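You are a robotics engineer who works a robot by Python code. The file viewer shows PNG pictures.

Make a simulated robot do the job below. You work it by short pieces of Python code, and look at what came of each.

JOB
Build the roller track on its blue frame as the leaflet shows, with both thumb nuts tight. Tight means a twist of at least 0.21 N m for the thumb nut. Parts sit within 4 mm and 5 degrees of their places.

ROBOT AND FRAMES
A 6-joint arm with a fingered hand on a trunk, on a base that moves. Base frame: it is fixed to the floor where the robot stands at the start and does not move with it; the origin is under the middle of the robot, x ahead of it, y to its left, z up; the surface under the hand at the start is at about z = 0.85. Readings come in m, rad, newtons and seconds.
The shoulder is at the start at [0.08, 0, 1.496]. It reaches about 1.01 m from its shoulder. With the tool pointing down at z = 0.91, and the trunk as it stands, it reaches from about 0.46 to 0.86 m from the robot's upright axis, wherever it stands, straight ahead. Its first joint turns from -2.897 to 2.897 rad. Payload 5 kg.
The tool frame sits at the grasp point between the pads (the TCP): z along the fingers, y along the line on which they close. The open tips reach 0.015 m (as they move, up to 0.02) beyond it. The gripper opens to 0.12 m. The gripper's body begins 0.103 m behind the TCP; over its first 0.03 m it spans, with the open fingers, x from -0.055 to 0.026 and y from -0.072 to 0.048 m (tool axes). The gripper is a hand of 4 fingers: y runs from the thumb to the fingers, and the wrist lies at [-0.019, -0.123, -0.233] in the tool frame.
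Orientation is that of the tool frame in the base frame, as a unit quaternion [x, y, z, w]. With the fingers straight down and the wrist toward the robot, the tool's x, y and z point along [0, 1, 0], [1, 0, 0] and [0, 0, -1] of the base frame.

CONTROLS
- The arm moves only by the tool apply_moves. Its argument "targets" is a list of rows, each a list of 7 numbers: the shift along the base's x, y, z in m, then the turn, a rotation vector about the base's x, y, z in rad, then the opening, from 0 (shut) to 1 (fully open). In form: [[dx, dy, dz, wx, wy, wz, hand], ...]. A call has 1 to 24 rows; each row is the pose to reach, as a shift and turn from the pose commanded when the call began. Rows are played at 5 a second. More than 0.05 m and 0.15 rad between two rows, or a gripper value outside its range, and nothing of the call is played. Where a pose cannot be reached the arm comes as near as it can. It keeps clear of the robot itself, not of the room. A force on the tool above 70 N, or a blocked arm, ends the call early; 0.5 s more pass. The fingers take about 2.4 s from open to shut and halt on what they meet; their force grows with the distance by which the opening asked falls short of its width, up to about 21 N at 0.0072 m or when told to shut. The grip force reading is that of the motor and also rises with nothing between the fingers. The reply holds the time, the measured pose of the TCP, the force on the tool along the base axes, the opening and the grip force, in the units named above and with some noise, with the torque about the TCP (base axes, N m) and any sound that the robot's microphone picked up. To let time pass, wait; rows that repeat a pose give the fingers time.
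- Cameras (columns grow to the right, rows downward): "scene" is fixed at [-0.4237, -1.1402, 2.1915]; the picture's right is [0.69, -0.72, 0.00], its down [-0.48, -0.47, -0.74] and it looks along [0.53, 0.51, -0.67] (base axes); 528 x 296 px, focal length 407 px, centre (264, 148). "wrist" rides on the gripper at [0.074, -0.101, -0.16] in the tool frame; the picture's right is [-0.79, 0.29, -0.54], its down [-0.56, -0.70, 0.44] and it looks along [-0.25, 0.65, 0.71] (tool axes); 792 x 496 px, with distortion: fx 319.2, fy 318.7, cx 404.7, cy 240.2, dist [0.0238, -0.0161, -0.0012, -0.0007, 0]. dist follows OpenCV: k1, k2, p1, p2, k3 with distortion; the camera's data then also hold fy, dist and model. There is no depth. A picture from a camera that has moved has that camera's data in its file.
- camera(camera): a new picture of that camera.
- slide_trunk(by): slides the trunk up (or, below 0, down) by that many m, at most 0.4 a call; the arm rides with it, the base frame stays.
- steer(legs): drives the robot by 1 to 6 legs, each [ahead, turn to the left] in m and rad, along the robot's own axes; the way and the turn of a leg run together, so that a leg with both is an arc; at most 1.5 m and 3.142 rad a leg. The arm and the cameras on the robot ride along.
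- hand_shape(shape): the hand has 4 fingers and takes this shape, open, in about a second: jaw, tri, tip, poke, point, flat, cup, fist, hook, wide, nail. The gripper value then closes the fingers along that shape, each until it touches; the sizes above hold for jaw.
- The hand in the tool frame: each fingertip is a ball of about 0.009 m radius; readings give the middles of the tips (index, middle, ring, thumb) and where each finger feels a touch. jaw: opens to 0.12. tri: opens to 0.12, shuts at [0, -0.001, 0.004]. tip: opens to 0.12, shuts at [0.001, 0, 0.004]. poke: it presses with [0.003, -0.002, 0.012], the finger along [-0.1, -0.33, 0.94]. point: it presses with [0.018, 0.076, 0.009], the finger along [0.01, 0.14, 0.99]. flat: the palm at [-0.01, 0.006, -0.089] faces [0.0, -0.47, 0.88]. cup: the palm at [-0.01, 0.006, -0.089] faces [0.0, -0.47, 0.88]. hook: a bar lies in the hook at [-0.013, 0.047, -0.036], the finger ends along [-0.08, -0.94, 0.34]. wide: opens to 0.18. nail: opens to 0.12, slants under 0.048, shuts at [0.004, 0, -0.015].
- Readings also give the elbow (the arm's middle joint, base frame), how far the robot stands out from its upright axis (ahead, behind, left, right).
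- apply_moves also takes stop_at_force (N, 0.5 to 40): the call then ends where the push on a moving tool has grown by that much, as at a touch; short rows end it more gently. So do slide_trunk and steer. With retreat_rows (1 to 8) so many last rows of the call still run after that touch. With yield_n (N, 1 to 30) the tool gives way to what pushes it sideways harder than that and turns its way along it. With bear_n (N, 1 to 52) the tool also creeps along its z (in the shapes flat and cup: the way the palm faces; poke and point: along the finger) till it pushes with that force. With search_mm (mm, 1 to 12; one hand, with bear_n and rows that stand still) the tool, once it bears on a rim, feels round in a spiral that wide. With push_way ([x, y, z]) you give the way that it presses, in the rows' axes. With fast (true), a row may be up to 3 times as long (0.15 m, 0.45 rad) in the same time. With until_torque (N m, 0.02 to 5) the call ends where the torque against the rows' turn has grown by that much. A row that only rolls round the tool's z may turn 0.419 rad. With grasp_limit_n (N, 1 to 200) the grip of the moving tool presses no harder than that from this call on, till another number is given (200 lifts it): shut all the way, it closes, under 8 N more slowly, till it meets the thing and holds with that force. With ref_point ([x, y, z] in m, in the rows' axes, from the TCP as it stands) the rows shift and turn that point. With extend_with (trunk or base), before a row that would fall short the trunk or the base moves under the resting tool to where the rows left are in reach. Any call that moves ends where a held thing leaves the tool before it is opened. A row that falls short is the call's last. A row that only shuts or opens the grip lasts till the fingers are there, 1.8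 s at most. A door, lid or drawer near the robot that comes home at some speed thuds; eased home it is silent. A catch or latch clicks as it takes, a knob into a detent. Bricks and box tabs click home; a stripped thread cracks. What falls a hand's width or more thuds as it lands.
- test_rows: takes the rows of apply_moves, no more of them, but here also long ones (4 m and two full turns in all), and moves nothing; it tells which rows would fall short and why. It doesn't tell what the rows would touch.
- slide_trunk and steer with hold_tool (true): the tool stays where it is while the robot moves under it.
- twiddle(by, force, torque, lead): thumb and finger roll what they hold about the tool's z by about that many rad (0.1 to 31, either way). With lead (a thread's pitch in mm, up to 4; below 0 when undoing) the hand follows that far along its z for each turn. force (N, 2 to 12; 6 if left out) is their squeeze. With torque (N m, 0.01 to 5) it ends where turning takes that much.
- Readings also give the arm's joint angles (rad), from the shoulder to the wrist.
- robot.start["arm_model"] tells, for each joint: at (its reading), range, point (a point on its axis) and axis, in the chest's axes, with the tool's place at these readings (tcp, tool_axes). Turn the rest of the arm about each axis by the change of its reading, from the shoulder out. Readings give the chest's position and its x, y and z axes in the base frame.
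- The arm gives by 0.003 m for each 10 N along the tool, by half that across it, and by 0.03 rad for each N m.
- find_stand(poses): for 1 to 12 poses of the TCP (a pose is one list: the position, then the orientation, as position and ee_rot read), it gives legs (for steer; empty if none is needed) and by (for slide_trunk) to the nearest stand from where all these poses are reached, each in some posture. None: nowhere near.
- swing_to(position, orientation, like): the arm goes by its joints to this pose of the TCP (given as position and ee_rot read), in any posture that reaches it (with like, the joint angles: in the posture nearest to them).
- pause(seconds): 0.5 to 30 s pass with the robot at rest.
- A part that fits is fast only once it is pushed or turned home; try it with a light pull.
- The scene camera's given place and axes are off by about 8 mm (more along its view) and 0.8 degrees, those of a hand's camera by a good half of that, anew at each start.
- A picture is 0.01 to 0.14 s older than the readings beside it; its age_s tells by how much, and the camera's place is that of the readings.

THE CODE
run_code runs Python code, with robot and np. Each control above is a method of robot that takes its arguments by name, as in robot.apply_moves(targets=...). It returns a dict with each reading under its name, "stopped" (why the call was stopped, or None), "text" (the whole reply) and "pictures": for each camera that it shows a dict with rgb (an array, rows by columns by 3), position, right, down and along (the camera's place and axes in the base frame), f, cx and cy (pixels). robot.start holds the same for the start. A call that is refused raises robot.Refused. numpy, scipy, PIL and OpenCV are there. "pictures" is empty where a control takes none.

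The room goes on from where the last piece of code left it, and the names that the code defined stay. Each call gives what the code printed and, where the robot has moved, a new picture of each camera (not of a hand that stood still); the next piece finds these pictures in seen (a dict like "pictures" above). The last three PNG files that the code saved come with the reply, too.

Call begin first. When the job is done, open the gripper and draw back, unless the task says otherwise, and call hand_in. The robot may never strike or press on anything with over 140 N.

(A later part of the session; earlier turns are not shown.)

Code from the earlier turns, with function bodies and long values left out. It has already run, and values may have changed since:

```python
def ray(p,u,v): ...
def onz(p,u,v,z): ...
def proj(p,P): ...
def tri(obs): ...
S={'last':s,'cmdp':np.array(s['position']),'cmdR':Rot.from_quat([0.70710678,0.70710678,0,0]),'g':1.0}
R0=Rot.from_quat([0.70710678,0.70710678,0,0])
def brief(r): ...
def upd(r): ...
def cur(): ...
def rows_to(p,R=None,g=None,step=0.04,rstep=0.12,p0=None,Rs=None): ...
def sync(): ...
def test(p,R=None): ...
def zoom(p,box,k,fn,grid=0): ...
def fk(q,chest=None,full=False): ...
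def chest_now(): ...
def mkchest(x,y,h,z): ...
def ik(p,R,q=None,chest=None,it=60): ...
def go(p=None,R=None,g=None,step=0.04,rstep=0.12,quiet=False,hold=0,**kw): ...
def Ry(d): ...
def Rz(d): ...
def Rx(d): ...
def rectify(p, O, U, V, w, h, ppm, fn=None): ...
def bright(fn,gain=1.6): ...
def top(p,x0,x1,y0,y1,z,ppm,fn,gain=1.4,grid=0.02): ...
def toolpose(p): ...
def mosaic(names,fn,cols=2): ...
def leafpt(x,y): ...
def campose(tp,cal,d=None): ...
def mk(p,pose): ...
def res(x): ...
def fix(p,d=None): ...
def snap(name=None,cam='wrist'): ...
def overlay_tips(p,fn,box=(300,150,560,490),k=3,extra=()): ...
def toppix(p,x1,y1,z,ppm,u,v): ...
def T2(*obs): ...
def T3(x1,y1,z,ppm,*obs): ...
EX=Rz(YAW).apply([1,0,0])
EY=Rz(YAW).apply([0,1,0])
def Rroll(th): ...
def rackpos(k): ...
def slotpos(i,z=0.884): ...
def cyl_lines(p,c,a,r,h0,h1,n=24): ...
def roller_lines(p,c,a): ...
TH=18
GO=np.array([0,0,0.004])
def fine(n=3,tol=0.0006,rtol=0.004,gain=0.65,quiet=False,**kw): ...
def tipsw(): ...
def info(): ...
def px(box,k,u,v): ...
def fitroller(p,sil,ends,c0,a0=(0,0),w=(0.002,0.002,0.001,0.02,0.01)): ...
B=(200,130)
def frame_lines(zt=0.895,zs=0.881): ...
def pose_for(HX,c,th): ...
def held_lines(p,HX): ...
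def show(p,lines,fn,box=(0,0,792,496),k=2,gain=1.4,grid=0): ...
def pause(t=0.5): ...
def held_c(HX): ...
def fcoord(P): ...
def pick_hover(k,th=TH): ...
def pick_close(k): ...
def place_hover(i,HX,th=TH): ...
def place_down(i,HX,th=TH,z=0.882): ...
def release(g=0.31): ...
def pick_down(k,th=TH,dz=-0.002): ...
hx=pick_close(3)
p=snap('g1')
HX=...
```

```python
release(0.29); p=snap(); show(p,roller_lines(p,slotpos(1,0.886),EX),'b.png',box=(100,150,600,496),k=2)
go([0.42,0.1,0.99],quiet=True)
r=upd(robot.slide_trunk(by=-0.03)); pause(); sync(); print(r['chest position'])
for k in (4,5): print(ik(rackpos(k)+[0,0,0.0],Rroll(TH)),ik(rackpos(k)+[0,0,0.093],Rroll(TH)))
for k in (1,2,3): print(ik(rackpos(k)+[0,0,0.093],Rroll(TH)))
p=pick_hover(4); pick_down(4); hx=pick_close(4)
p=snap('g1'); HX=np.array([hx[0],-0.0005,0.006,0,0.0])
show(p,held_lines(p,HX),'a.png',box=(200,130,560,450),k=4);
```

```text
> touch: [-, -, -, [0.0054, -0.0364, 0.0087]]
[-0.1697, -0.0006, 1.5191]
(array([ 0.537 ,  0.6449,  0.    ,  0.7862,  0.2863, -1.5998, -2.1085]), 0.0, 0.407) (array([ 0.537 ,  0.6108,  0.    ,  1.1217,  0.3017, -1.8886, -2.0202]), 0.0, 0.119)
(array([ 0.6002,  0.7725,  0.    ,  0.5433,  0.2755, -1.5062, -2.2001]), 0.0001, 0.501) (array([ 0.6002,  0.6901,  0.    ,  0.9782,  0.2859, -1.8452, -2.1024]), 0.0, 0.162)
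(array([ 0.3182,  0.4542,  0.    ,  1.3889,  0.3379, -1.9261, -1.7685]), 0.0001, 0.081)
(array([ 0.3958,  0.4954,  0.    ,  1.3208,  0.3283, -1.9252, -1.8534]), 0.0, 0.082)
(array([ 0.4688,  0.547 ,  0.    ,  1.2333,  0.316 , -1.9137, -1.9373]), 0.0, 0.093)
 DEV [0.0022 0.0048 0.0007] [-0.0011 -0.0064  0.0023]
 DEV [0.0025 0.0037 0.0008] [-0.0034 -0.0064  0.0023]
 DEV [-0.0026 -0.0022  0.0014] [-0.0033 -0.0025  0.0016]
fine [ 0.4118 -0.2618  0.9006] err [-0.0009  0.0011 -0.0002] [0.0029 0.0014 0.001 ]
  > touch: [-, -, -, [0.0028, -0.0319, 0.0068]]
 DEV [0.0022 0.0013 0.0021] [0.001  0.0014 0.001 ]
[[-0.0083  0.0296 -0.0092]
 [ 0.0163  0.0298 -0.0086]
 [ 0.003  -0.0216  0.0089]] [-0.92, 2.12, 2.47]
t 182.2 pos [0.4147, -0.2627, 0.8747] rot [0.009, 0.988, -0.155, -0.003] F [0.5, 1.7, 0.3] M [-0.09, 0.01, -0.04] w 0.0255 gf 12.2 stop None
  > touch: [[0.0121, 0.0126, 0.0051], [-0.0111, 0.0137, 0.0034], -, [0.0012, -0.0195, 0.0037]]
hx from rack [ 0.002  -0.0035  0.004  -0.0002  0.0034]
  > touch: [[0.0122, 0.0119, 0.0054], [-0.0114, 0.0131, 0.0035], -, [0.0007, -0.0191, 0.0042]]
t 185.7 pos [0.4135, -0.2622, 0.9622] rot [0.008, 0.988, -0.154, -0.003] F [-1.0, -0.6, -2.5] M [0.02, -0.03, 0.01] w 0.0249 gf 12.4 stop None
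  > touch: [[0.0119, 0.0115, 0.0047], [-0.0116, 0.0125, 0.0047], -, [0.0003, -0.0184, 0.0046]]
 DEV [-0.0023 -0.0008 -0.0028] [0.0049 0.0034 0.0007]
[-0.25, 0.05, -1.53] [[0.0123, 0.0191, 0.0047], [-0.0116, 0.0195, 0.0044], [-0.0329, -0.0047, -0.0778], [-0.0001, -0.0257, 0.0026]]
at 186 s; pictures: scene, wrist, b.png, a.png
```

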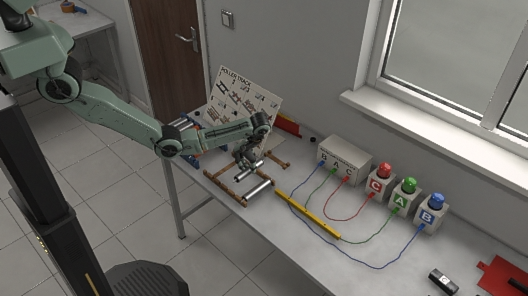

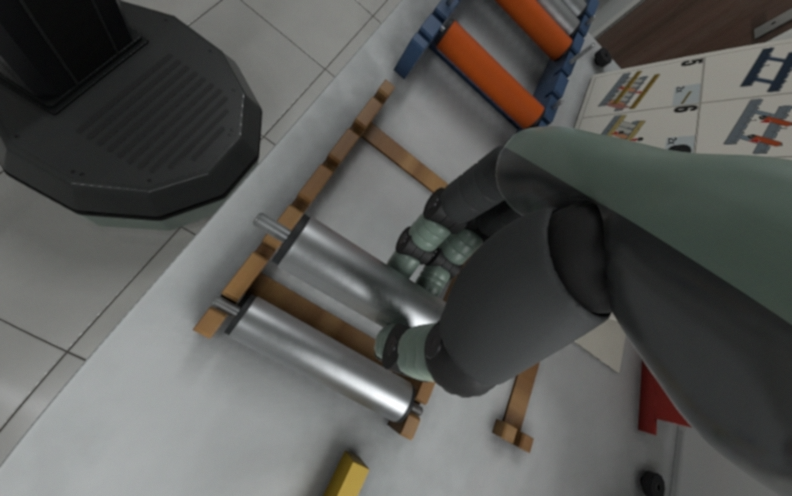

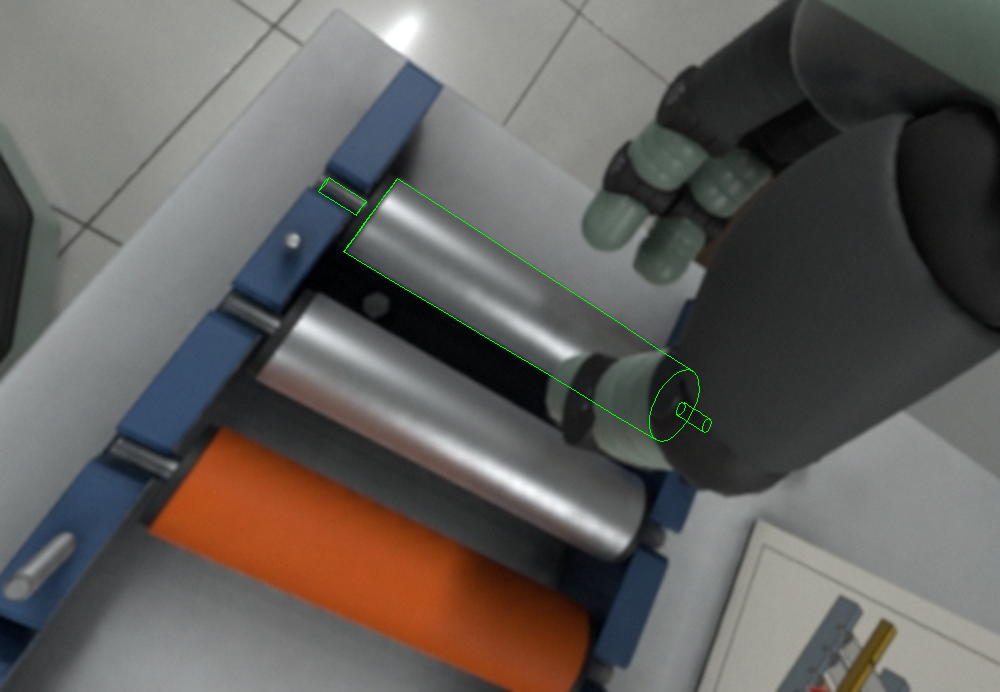

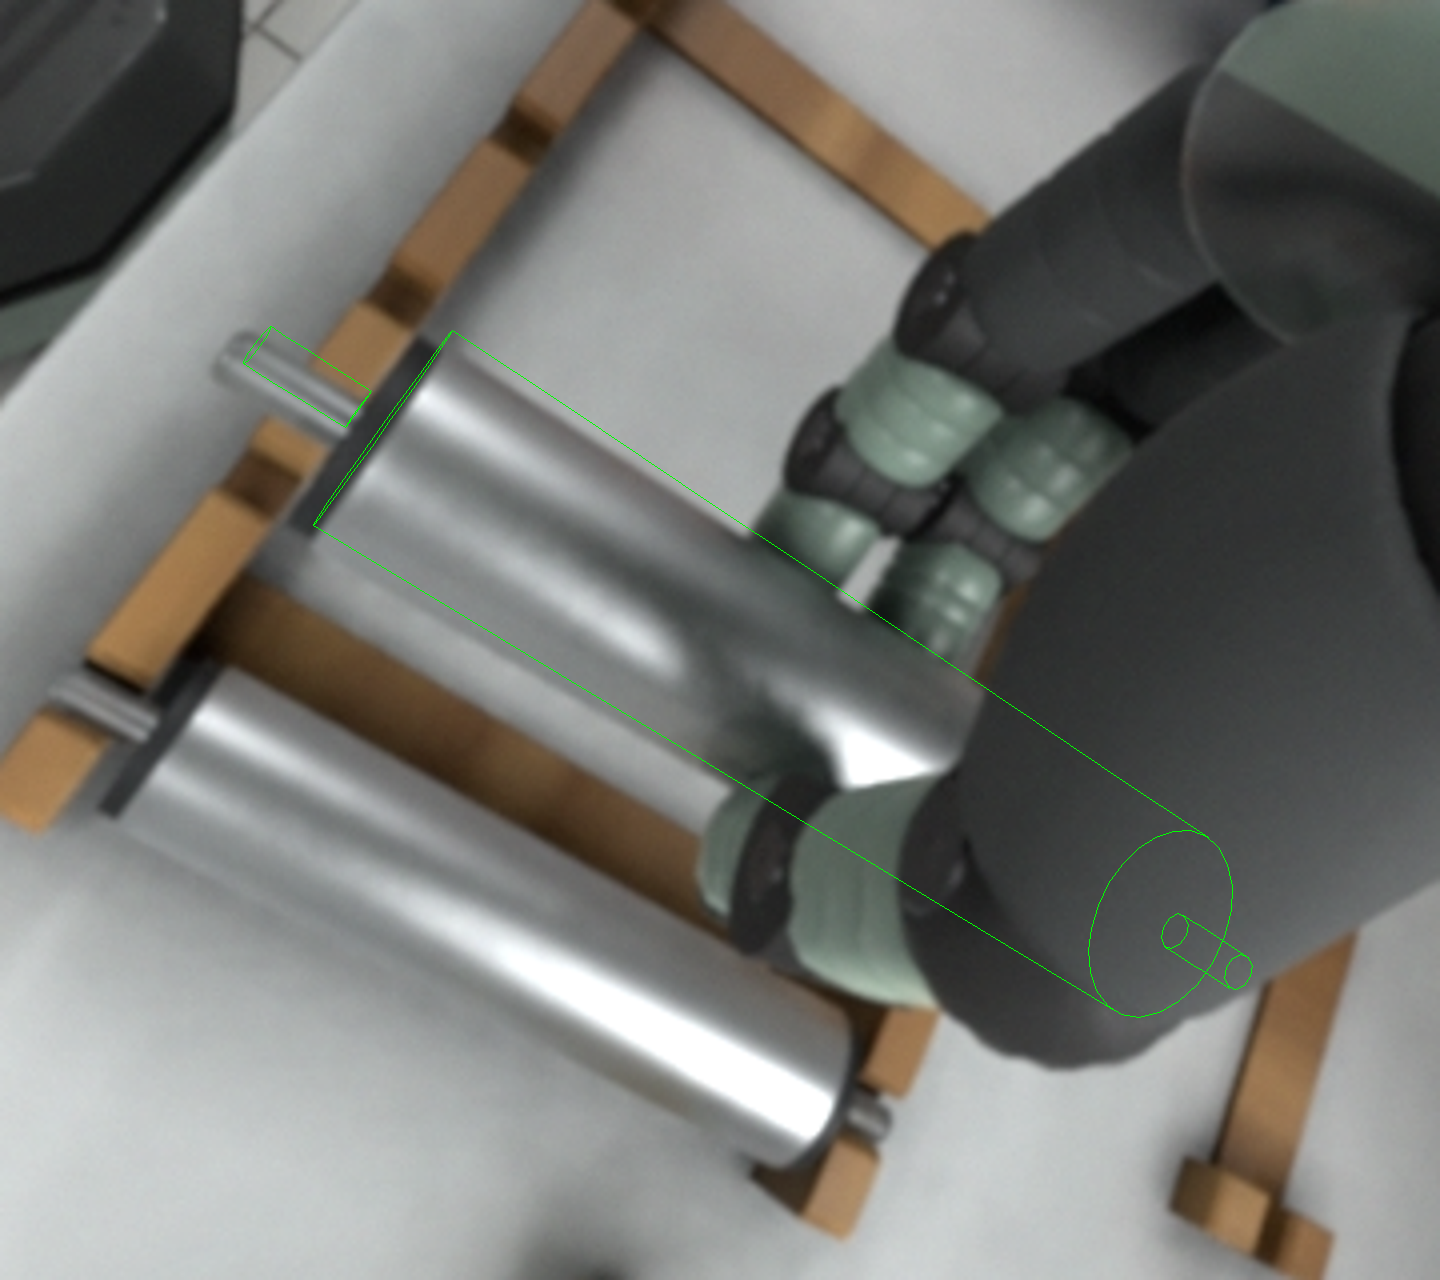

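```python
HX=fitroller(p,[px(B,4,*q) for q in [(440,352),(742,537),(850,608),(312,540),(520,668),(715,780)]],[(px(B,4,232,357),0.094)],[0.002,-0.003,0.005,],a0=(0.00,0.003),w=(0.002,0.0007,0.0007,0.02,0.005))
place_hover(5,HX); place_down(5,HX)
```

```text
fit [ 0.0015 -0.0023  0.0057 -0.0139  0.0074] [-3.4  0.3 -0.2 -3.2 -0.2 -0.5  0.2 -0.4 -0.2  1.   1.  -0.7  0.9]
  > touch: [[0.0125, 0.0132, 0.0055], [-0.0108, 0.013, 0.0041], -, [0.002, -0.0186, 0.0038]]
 DEV [-0.0039 -0.0027  0.0003] [ 0.001   0.0061 -0.0008]
  > touch: [[0.0115, 0.0126, 0.0049], [-0.0113, 0.0134, 0.0038], -, [0.001, -0.0188, 0.0032]]
  > touch: [[0.0115, 0.0131, 0.0047], [-0.0109, 0.0132, 0.0038], -, [0.0013, -0.0188, 0.0038]]
fine [0.4211 0.0883 0.9207] err [-0.0004 -0.0009  0.003 ] [-0.0015 -0.0061 -0.0009]
held [-0.0004 -0.0729  0.916 ] 0.0247
t 196.4 pos [0.4206, 0.0894, 0.8898] rot [0.018, 0.987, -0.157, -0.001] F [0.2, 0.7, 0.4] M [0.0, -0.01, -0.01] w 0.0244 gf 12.4 stop None
  > touch: [[0.0135, 0.0128, 0.005], [-0.0126, 0.0123, 0.004], -, [0.0001, -0.019, 0.0043]]
 DEV [-0.0009  0.0002  0.0031] [-0.0015 -0.0064 -0.0029]
held [-0.0009 -0.0719  0.8852] [-0.51, -0.58, -0.56] [-0.02, -0.01, 0.02]
at 197 s; pictures: scene, wrist, a.png, b.png
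```

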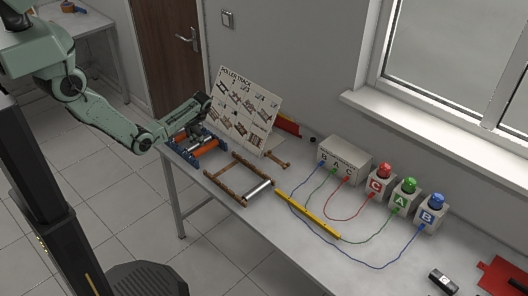

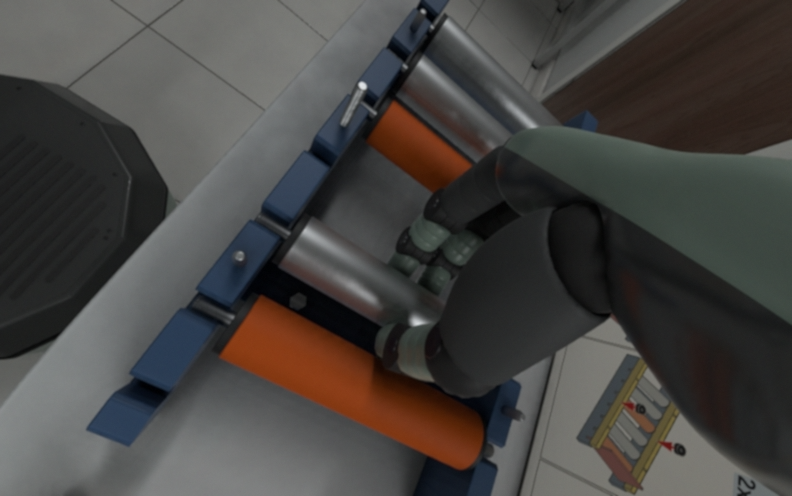

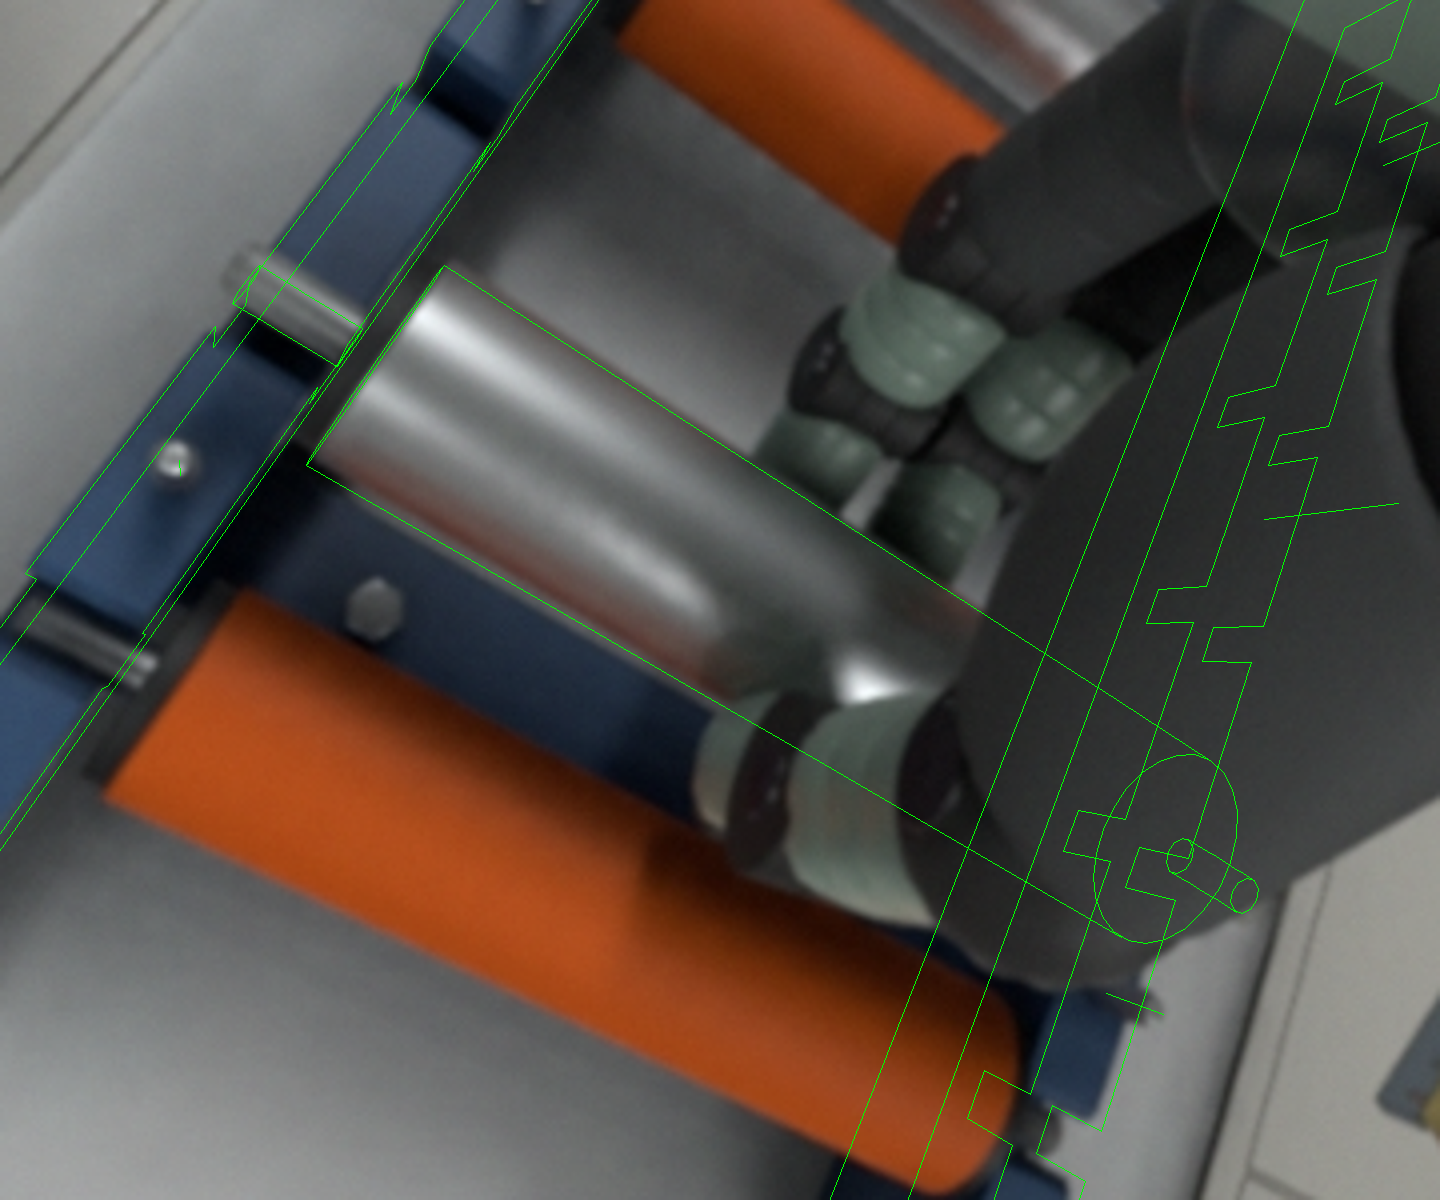

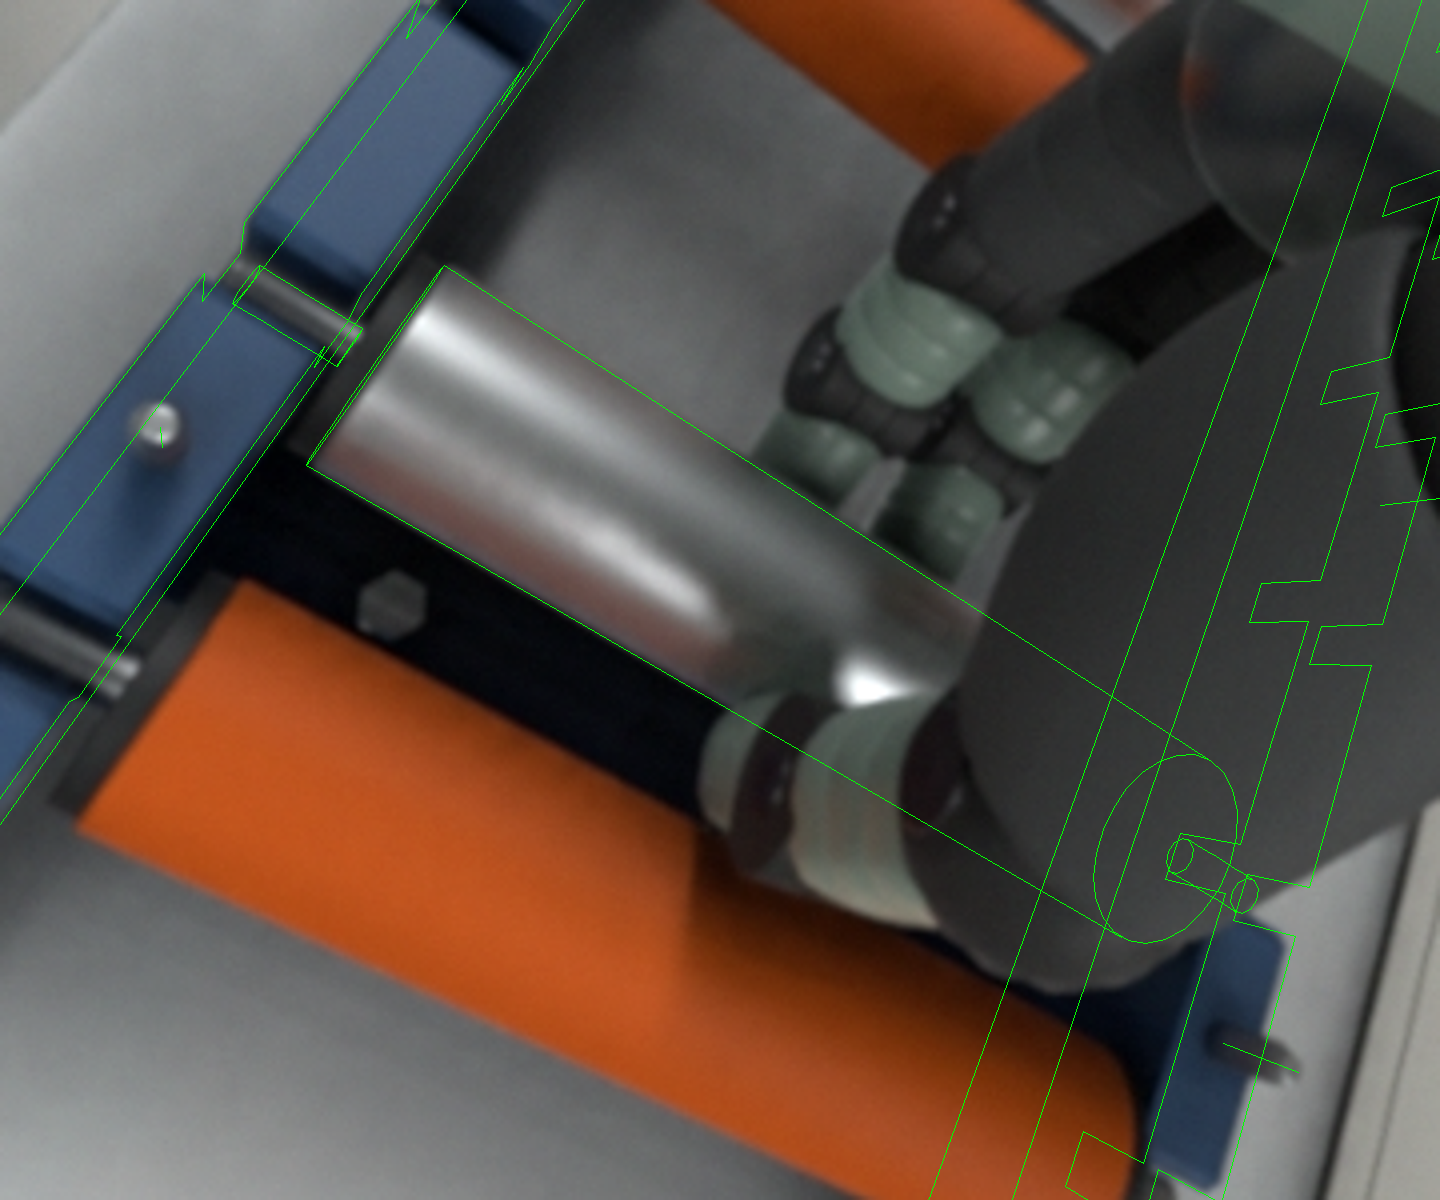

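```python
release(0.29); p=snap(); show(p,roller_lines(p,slotpos(5,0.886),EX),'b.png',box=(100,150,600,496),k=2)
p=pick_hover(5)
R=Rroll(TH); P=rackpos(5)-R.apply([0,-0.001,0.0085])
go(P,R,step=0.004,hold=2,stop_at_force=4); fine(2); print(tipsw()[[0,1,3]]-rackpos(5))
hx=pick_close(5)
p=snap('g1'); HX=np.array([hx[0],-0.001,0.0085,0,0.0])
show(p,held_lines(p,HX),'a.png',box=(200,130,560,450),k=4);
```

```text
> touch: [-, -, -, [0.0047, -0.036, 0.0118]]
 DEV [-0.0001  0.0002 -0.003 ] [ 0.005   0.005  -0.0016]
fine [ 0.4114 -0.3079  0.9005] err [-0.0005  0.001  -0.0003] [-0.0053 -0.0005  0.0013]
t 210.1 pos [0.4127, -0.3083, 0.881] rot [0.008, 0.987, -0.158, 0.0] F [-0.6, -0.9, -0.3] M [0.01, -0.02, 0.0] w 0.0368 gf 0.1 stop None
fine [ 0.4119 -0.309   0.8807] err [0.0001 0.0006 0.0009] [0.001  0.0034 0.0007]
[[-0.0106  0.0281 -0.0049]
 [ 0.0127  0.0288 -0.0035]
 [-0.0003 -0.0243  0.0151]]
t 213.0 pos [0.412, -0.3092, 0.8812] rot [0.008, 0.988, -0.156, -0.003] F [0.8, 0.4, 2.0] M [-0.04, -0.01, -0.05] w 0.0253 gf 12.2 stop None
  > touch: [[0.0109, 0.0137, 0.0078], [-0.0106, 0.0137, 0.0059], -, [0.0001, -0.0176, 0.0056]]
hx from rack [ 0.0001 -0.0009  0.01    0.0017  0.003 ]
  > touch: [[0.0103, 0.0137, 0.0071], [-0.0117, 0.0142, 0.0064], -, [-0.0007, -0.0165, 0.006]]
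t 216.4 pos [0.4109, -0.3103, 0.9658] rot [0.008, 0.988, -0.156, -0.002] F [-0.5, 1.0, -2.1] M [0.0, 0.0, 0.02] w 0.0243 gf 12.2 stop None
  > touch: [[0.0117, 0.0135, 0.0064], [-0.011, 0.0147, 0.0063], -, [0.0016, -0.0159, 0.0056]]
[-0.26, -0.05, -1.72] [[0.012, 0.0214, 0.0046], [-0.0111, 0.0195, 0.0041], [-0.0338, -0.0046, -0.0779], [0.0009, -0.0234, 0.0024]]
at 216 s; pictures: scene, wrist, b.png, a.png
```

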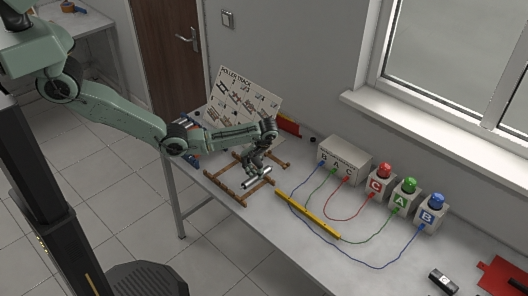

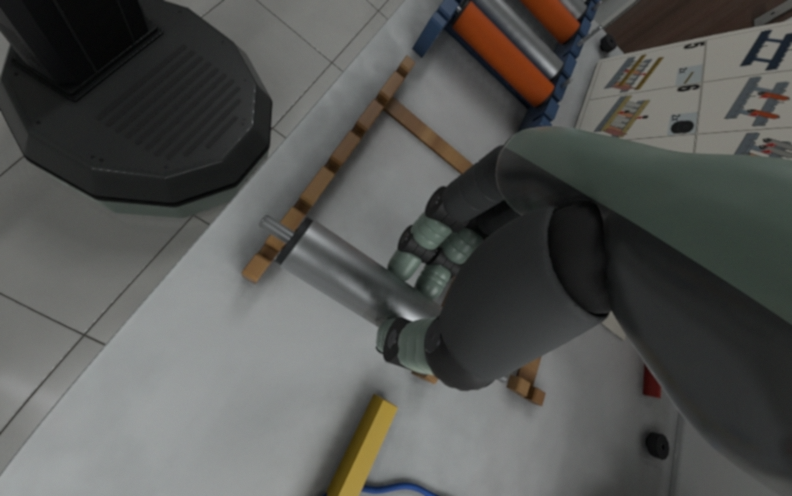

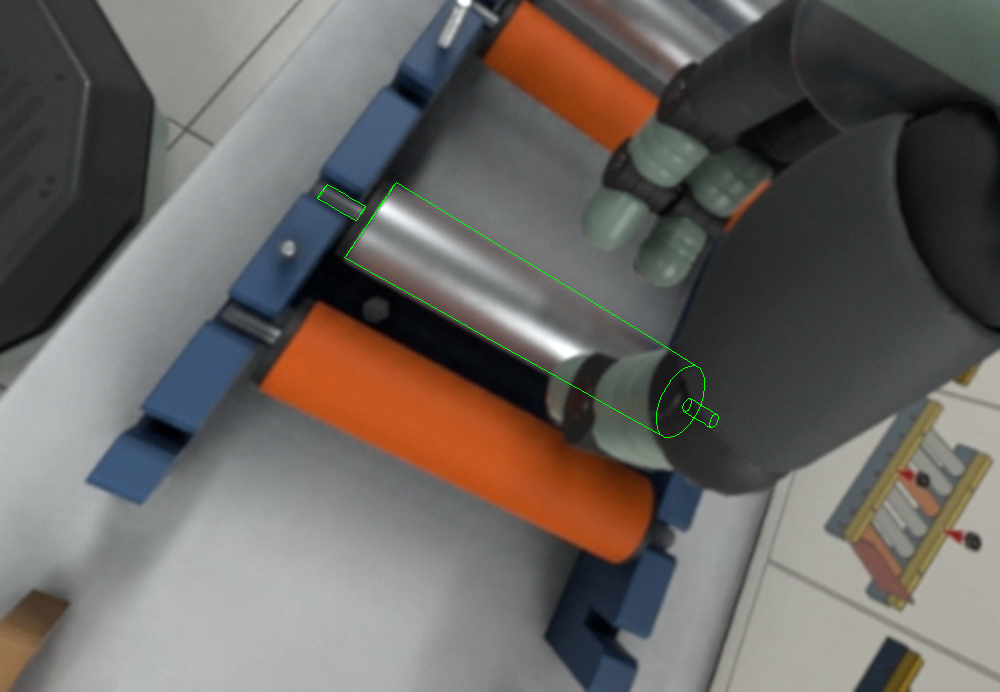

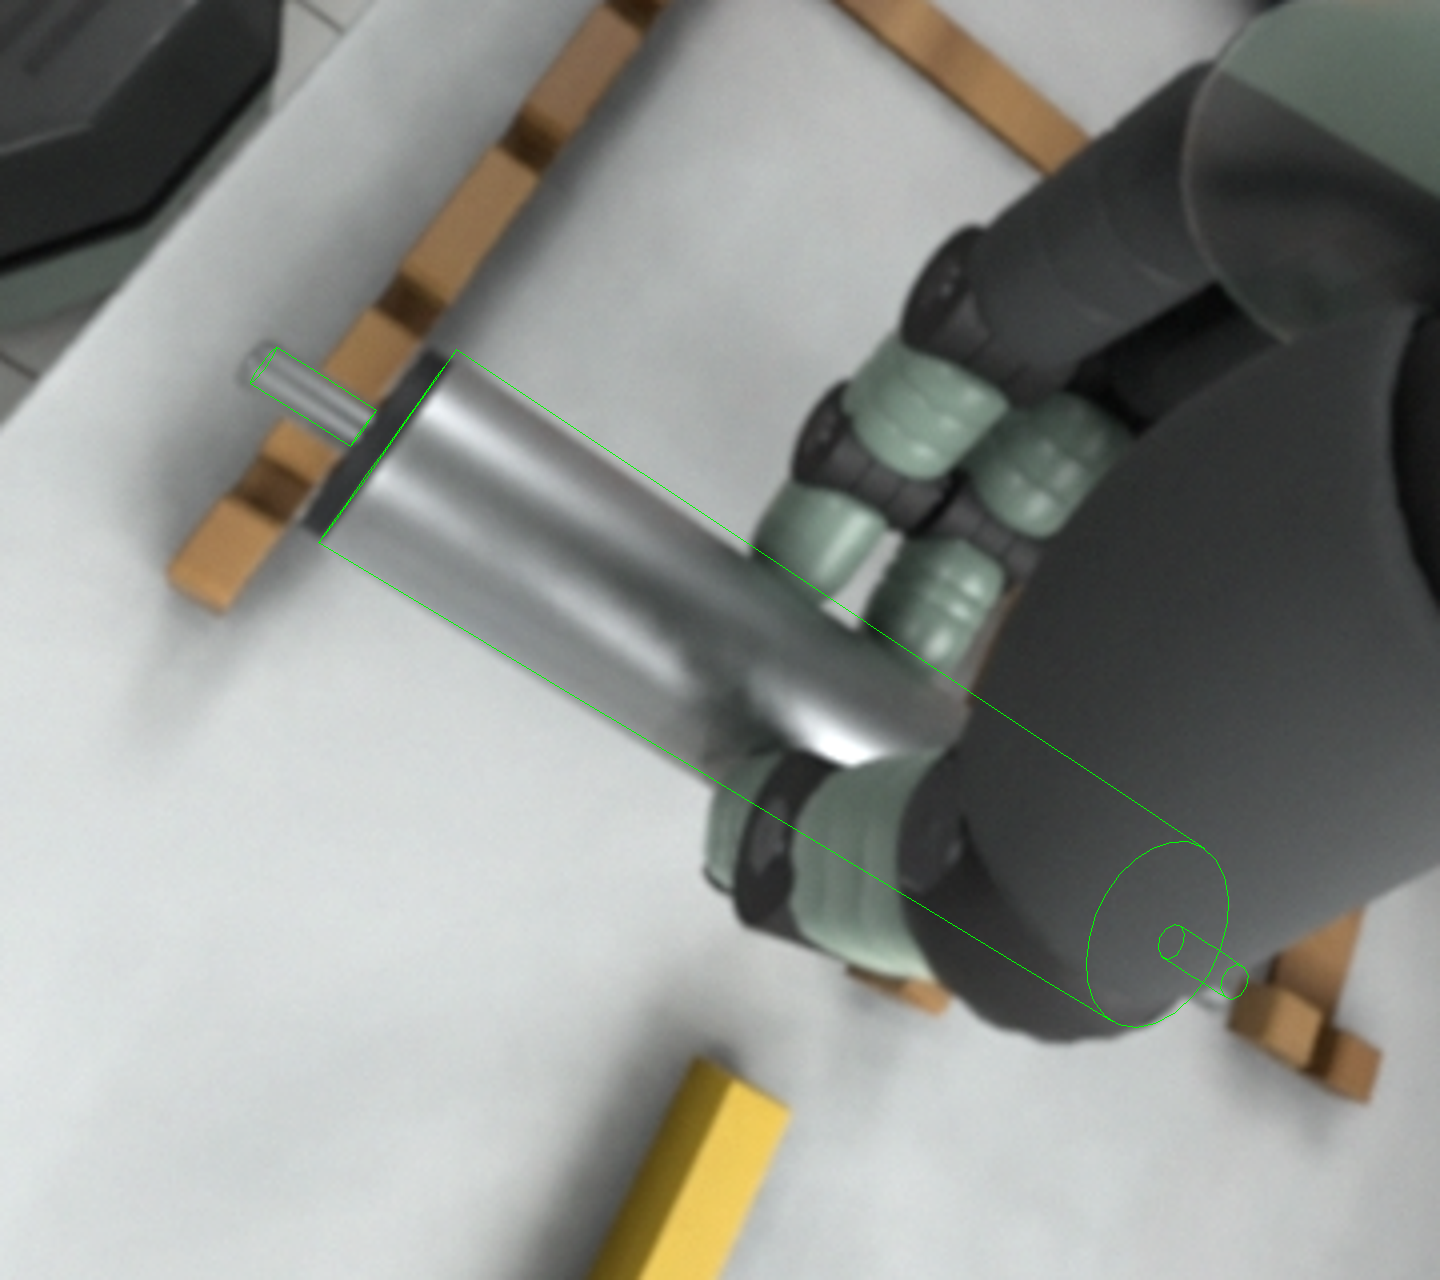

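```python
HX=fitroller(p,[px(B,4,*q) for q in [(456,358),(748,555),(855,627),(320,543),(520,667),(712,785)]],[(px(B,4,255,362),0.094),(px(B,4,1215,990),-0.094)],[0.0,-0.0007,0.0105,],a0=(0.00,0.0),w=(0.002,0.0007,0.0007,0.02,0.007))
P,R=pose_for(HX,slotpos(6,0.957),TH); go(P,R,step=0.025,quiet=True)
place_hover(4,HX,th=3); place_down(4,HX,th=3); info()
```

```text
fit [-0.0001 -0.0001  0.0125  0.0064 -0.0126] [-1.1 -0.2  0.3 -0.7 -0.3 -0.5 -0.8 -0.8  2.1 -0.1 -0.   0.9  2.9  0.3 -1.8]
  > touch: [[0.012, 0.0127, 0.0068], [-0.0119, 0.0141, 0.006], -, [0.0001, -0.0161, 0.0056]]
 DEV [-0.0036 -0.0014  0.0001] [ 0.003  -0.0014 -0.0009]
  > touch: [[0.0104, 0.0138, 0.0074], [-0.0119, 0.0136, 0.0064], -, [0.0002, -0.016, 0.0054]]
  > touch: [[0.0105, 0.013, 0.0069], [-0.0117, 0.0132, 0.0054], -, [-0.0005, -0.0157, 0.0056]]
fine [0.4212 0.1345 0.9243] err [ 0.0007  0.0005 -0.0012] [-0.0035 -0.002   0.0007]
held [ 0.0007 -0.0236  0.9118] 0.0001
STOP stopped in row 6: the force on the tool changed by as much as was asked; the commanded pose now lies on the row's line, as far along as the tool got []
t 229.6 pos [0.4217, 0.1343, 0.9155] rot [0.005, 1.0, -0.028, 0.007] F [-0.3, -0.9, -0.2] M [0.03, -0.04, 0.01] w 0.0001 gf 11.6 stop stopped in row 6: the force on the tool changed by as much as was asked; the commanded pose now lies on the row's line, as far along as the tool got
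held [ 0.001  -0.0242  0.9031] [-0.24, 0.17, 1.23] [-0.03, 0.03, 0.0]
clock: 230.2
position: [0.4215, 0.1339, 0.9156]
ee_rot: [0.005, 1.0, -0.028, 0.007]
contact_force: [-0.1, 0.8, 1.3]
mean force: [-0.24, 0.17, 1.23]
moment: [-0.03, 0.03, 0.0]
width: 0.0001
grip_force: 11.6
shape: tri
fingertips: [[0.0116, 0.0048, 0.005], [-0.0114, 0.0049, 0.0036], [-0.0334, -0.0075, -0.0743], [0.0001, -0.0044, 0.0028]]
at 230 s; pictures: scene, wrist, a.png, b.png
```

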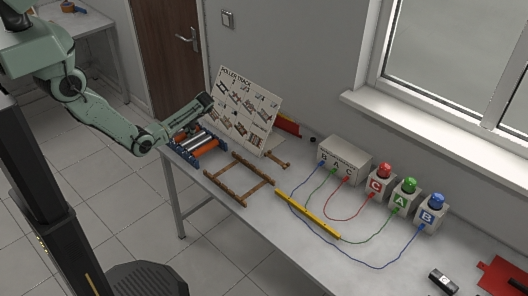

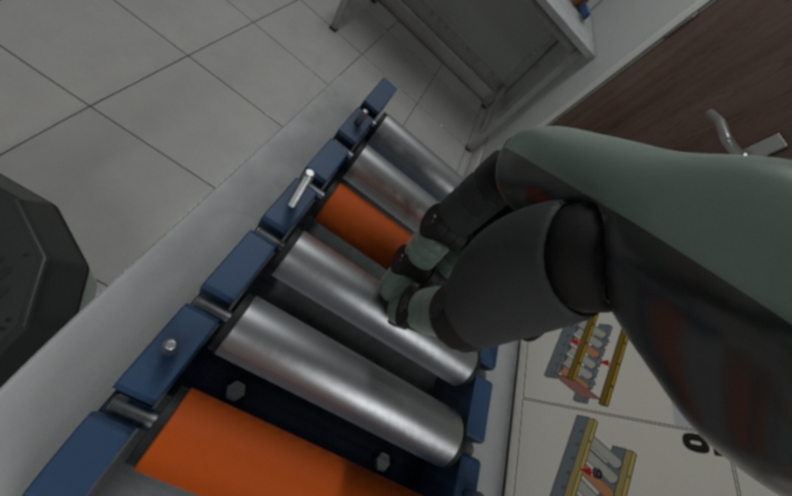

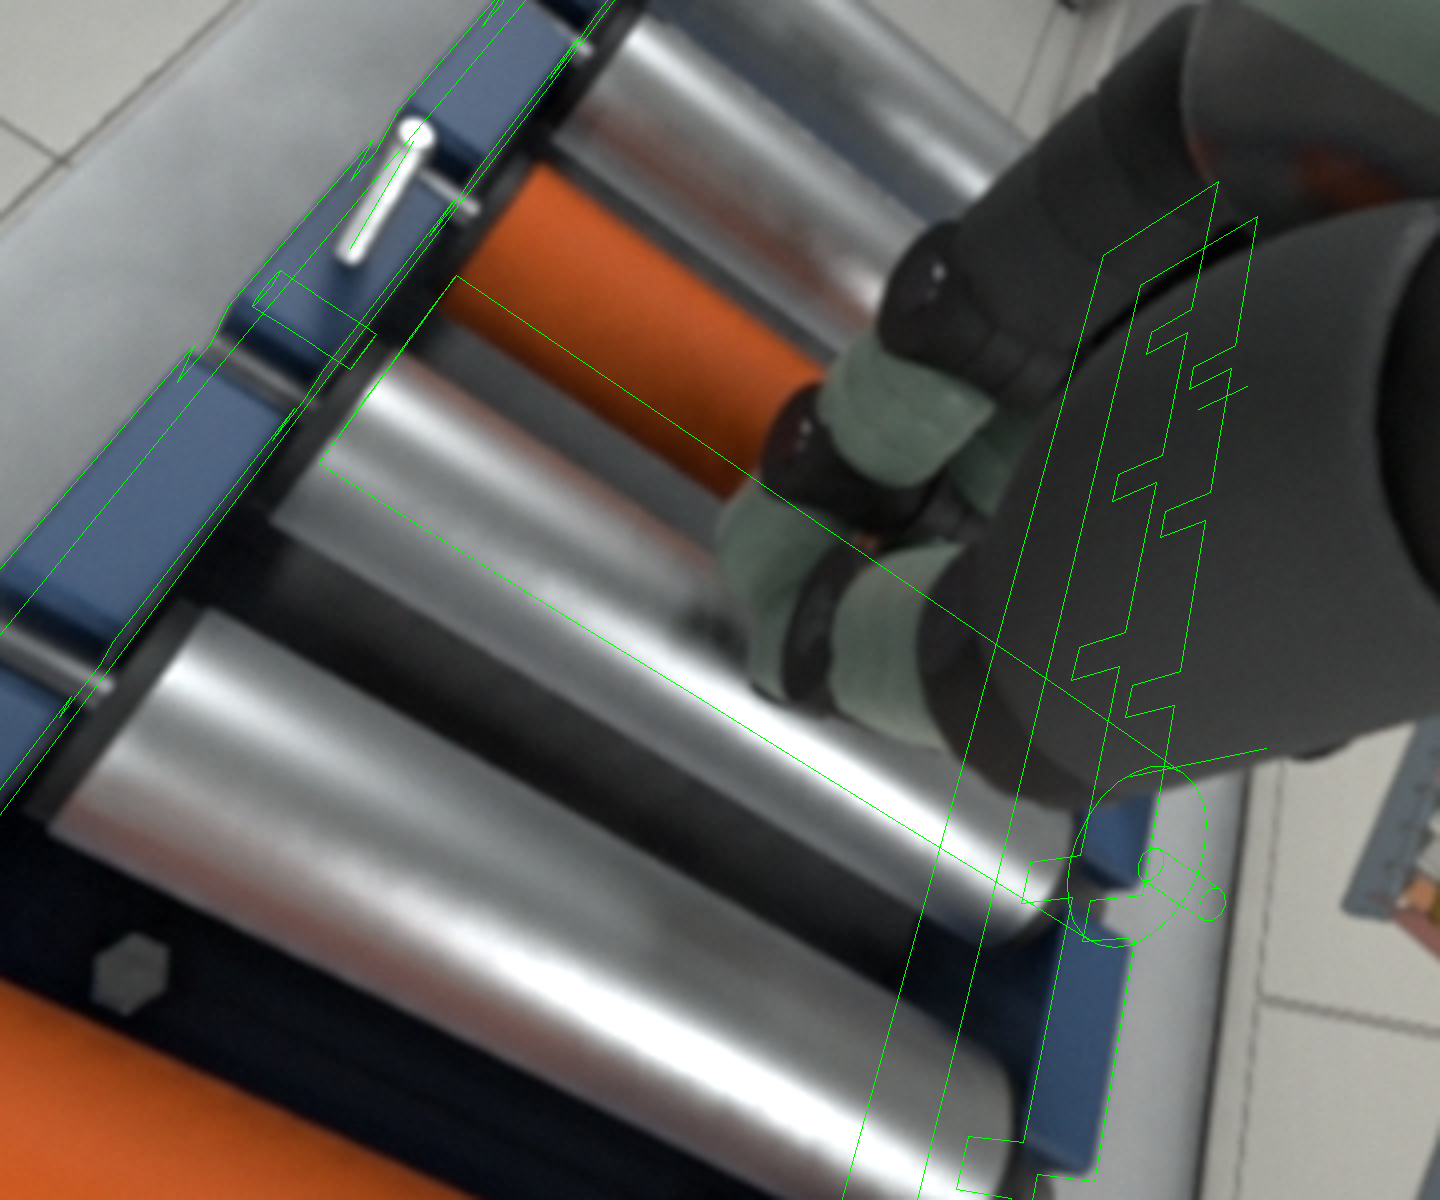

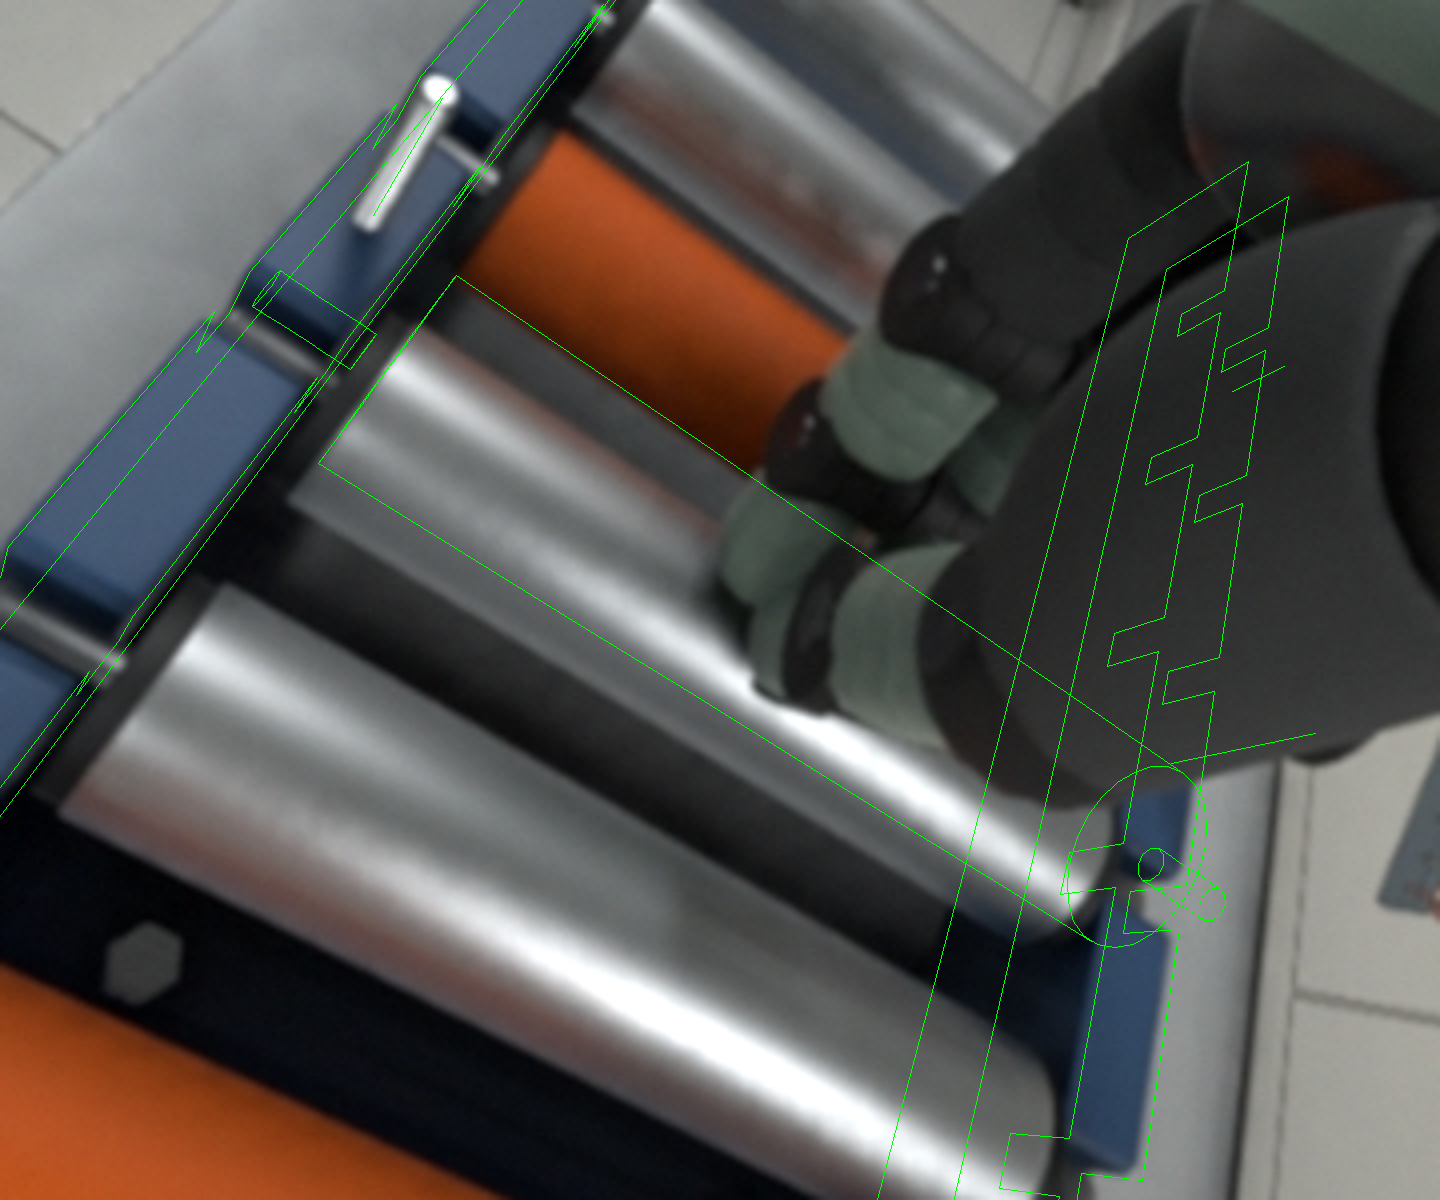

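```python
go(S['cmdp']+[0,0,0.06],step=0.015,quiet=True)
go([0.42,0.04,1.0],Rz(60)*Ry(8)*R0,g=0.0,hold=4); p=snap('k0')
RL=lambda p: sum([roller_lines(p,slotpos(i,0.886),EX) for i in range(1,7)],[])
show(p,RL(p),'a.png',box=(100,0,520,440),k=3)
go([0.40,0.08,1.03],Rz(0)*Ry(12)*R0,g=0.0,hold=4); p=snap('k1')
top(p,0.3,0.56,-0.03,0.36,0.889,4000,'b.png',grid=0.01);
```

```text
t 235.5 pos [0.4195, 0.0404, 0.9996] rot [0.26, 0.963, -0.063, -0.019] F [0.0, -1.6, 0.5] M [0.0, -0.06, 0.0] w 0.0001 gf 11.7 stop None
t 239.3 pos [0.3986, 0.0794, 1.0306] rot [0.704, 0.703, -0.071, -0.073] F [-0.2, 0.7, 0.0] M [0.01, 0.01, 0.0] w 0.0001 gf 11.7 stop None
at 239 s; pictures: scene, wrist, a.png, b.png
```

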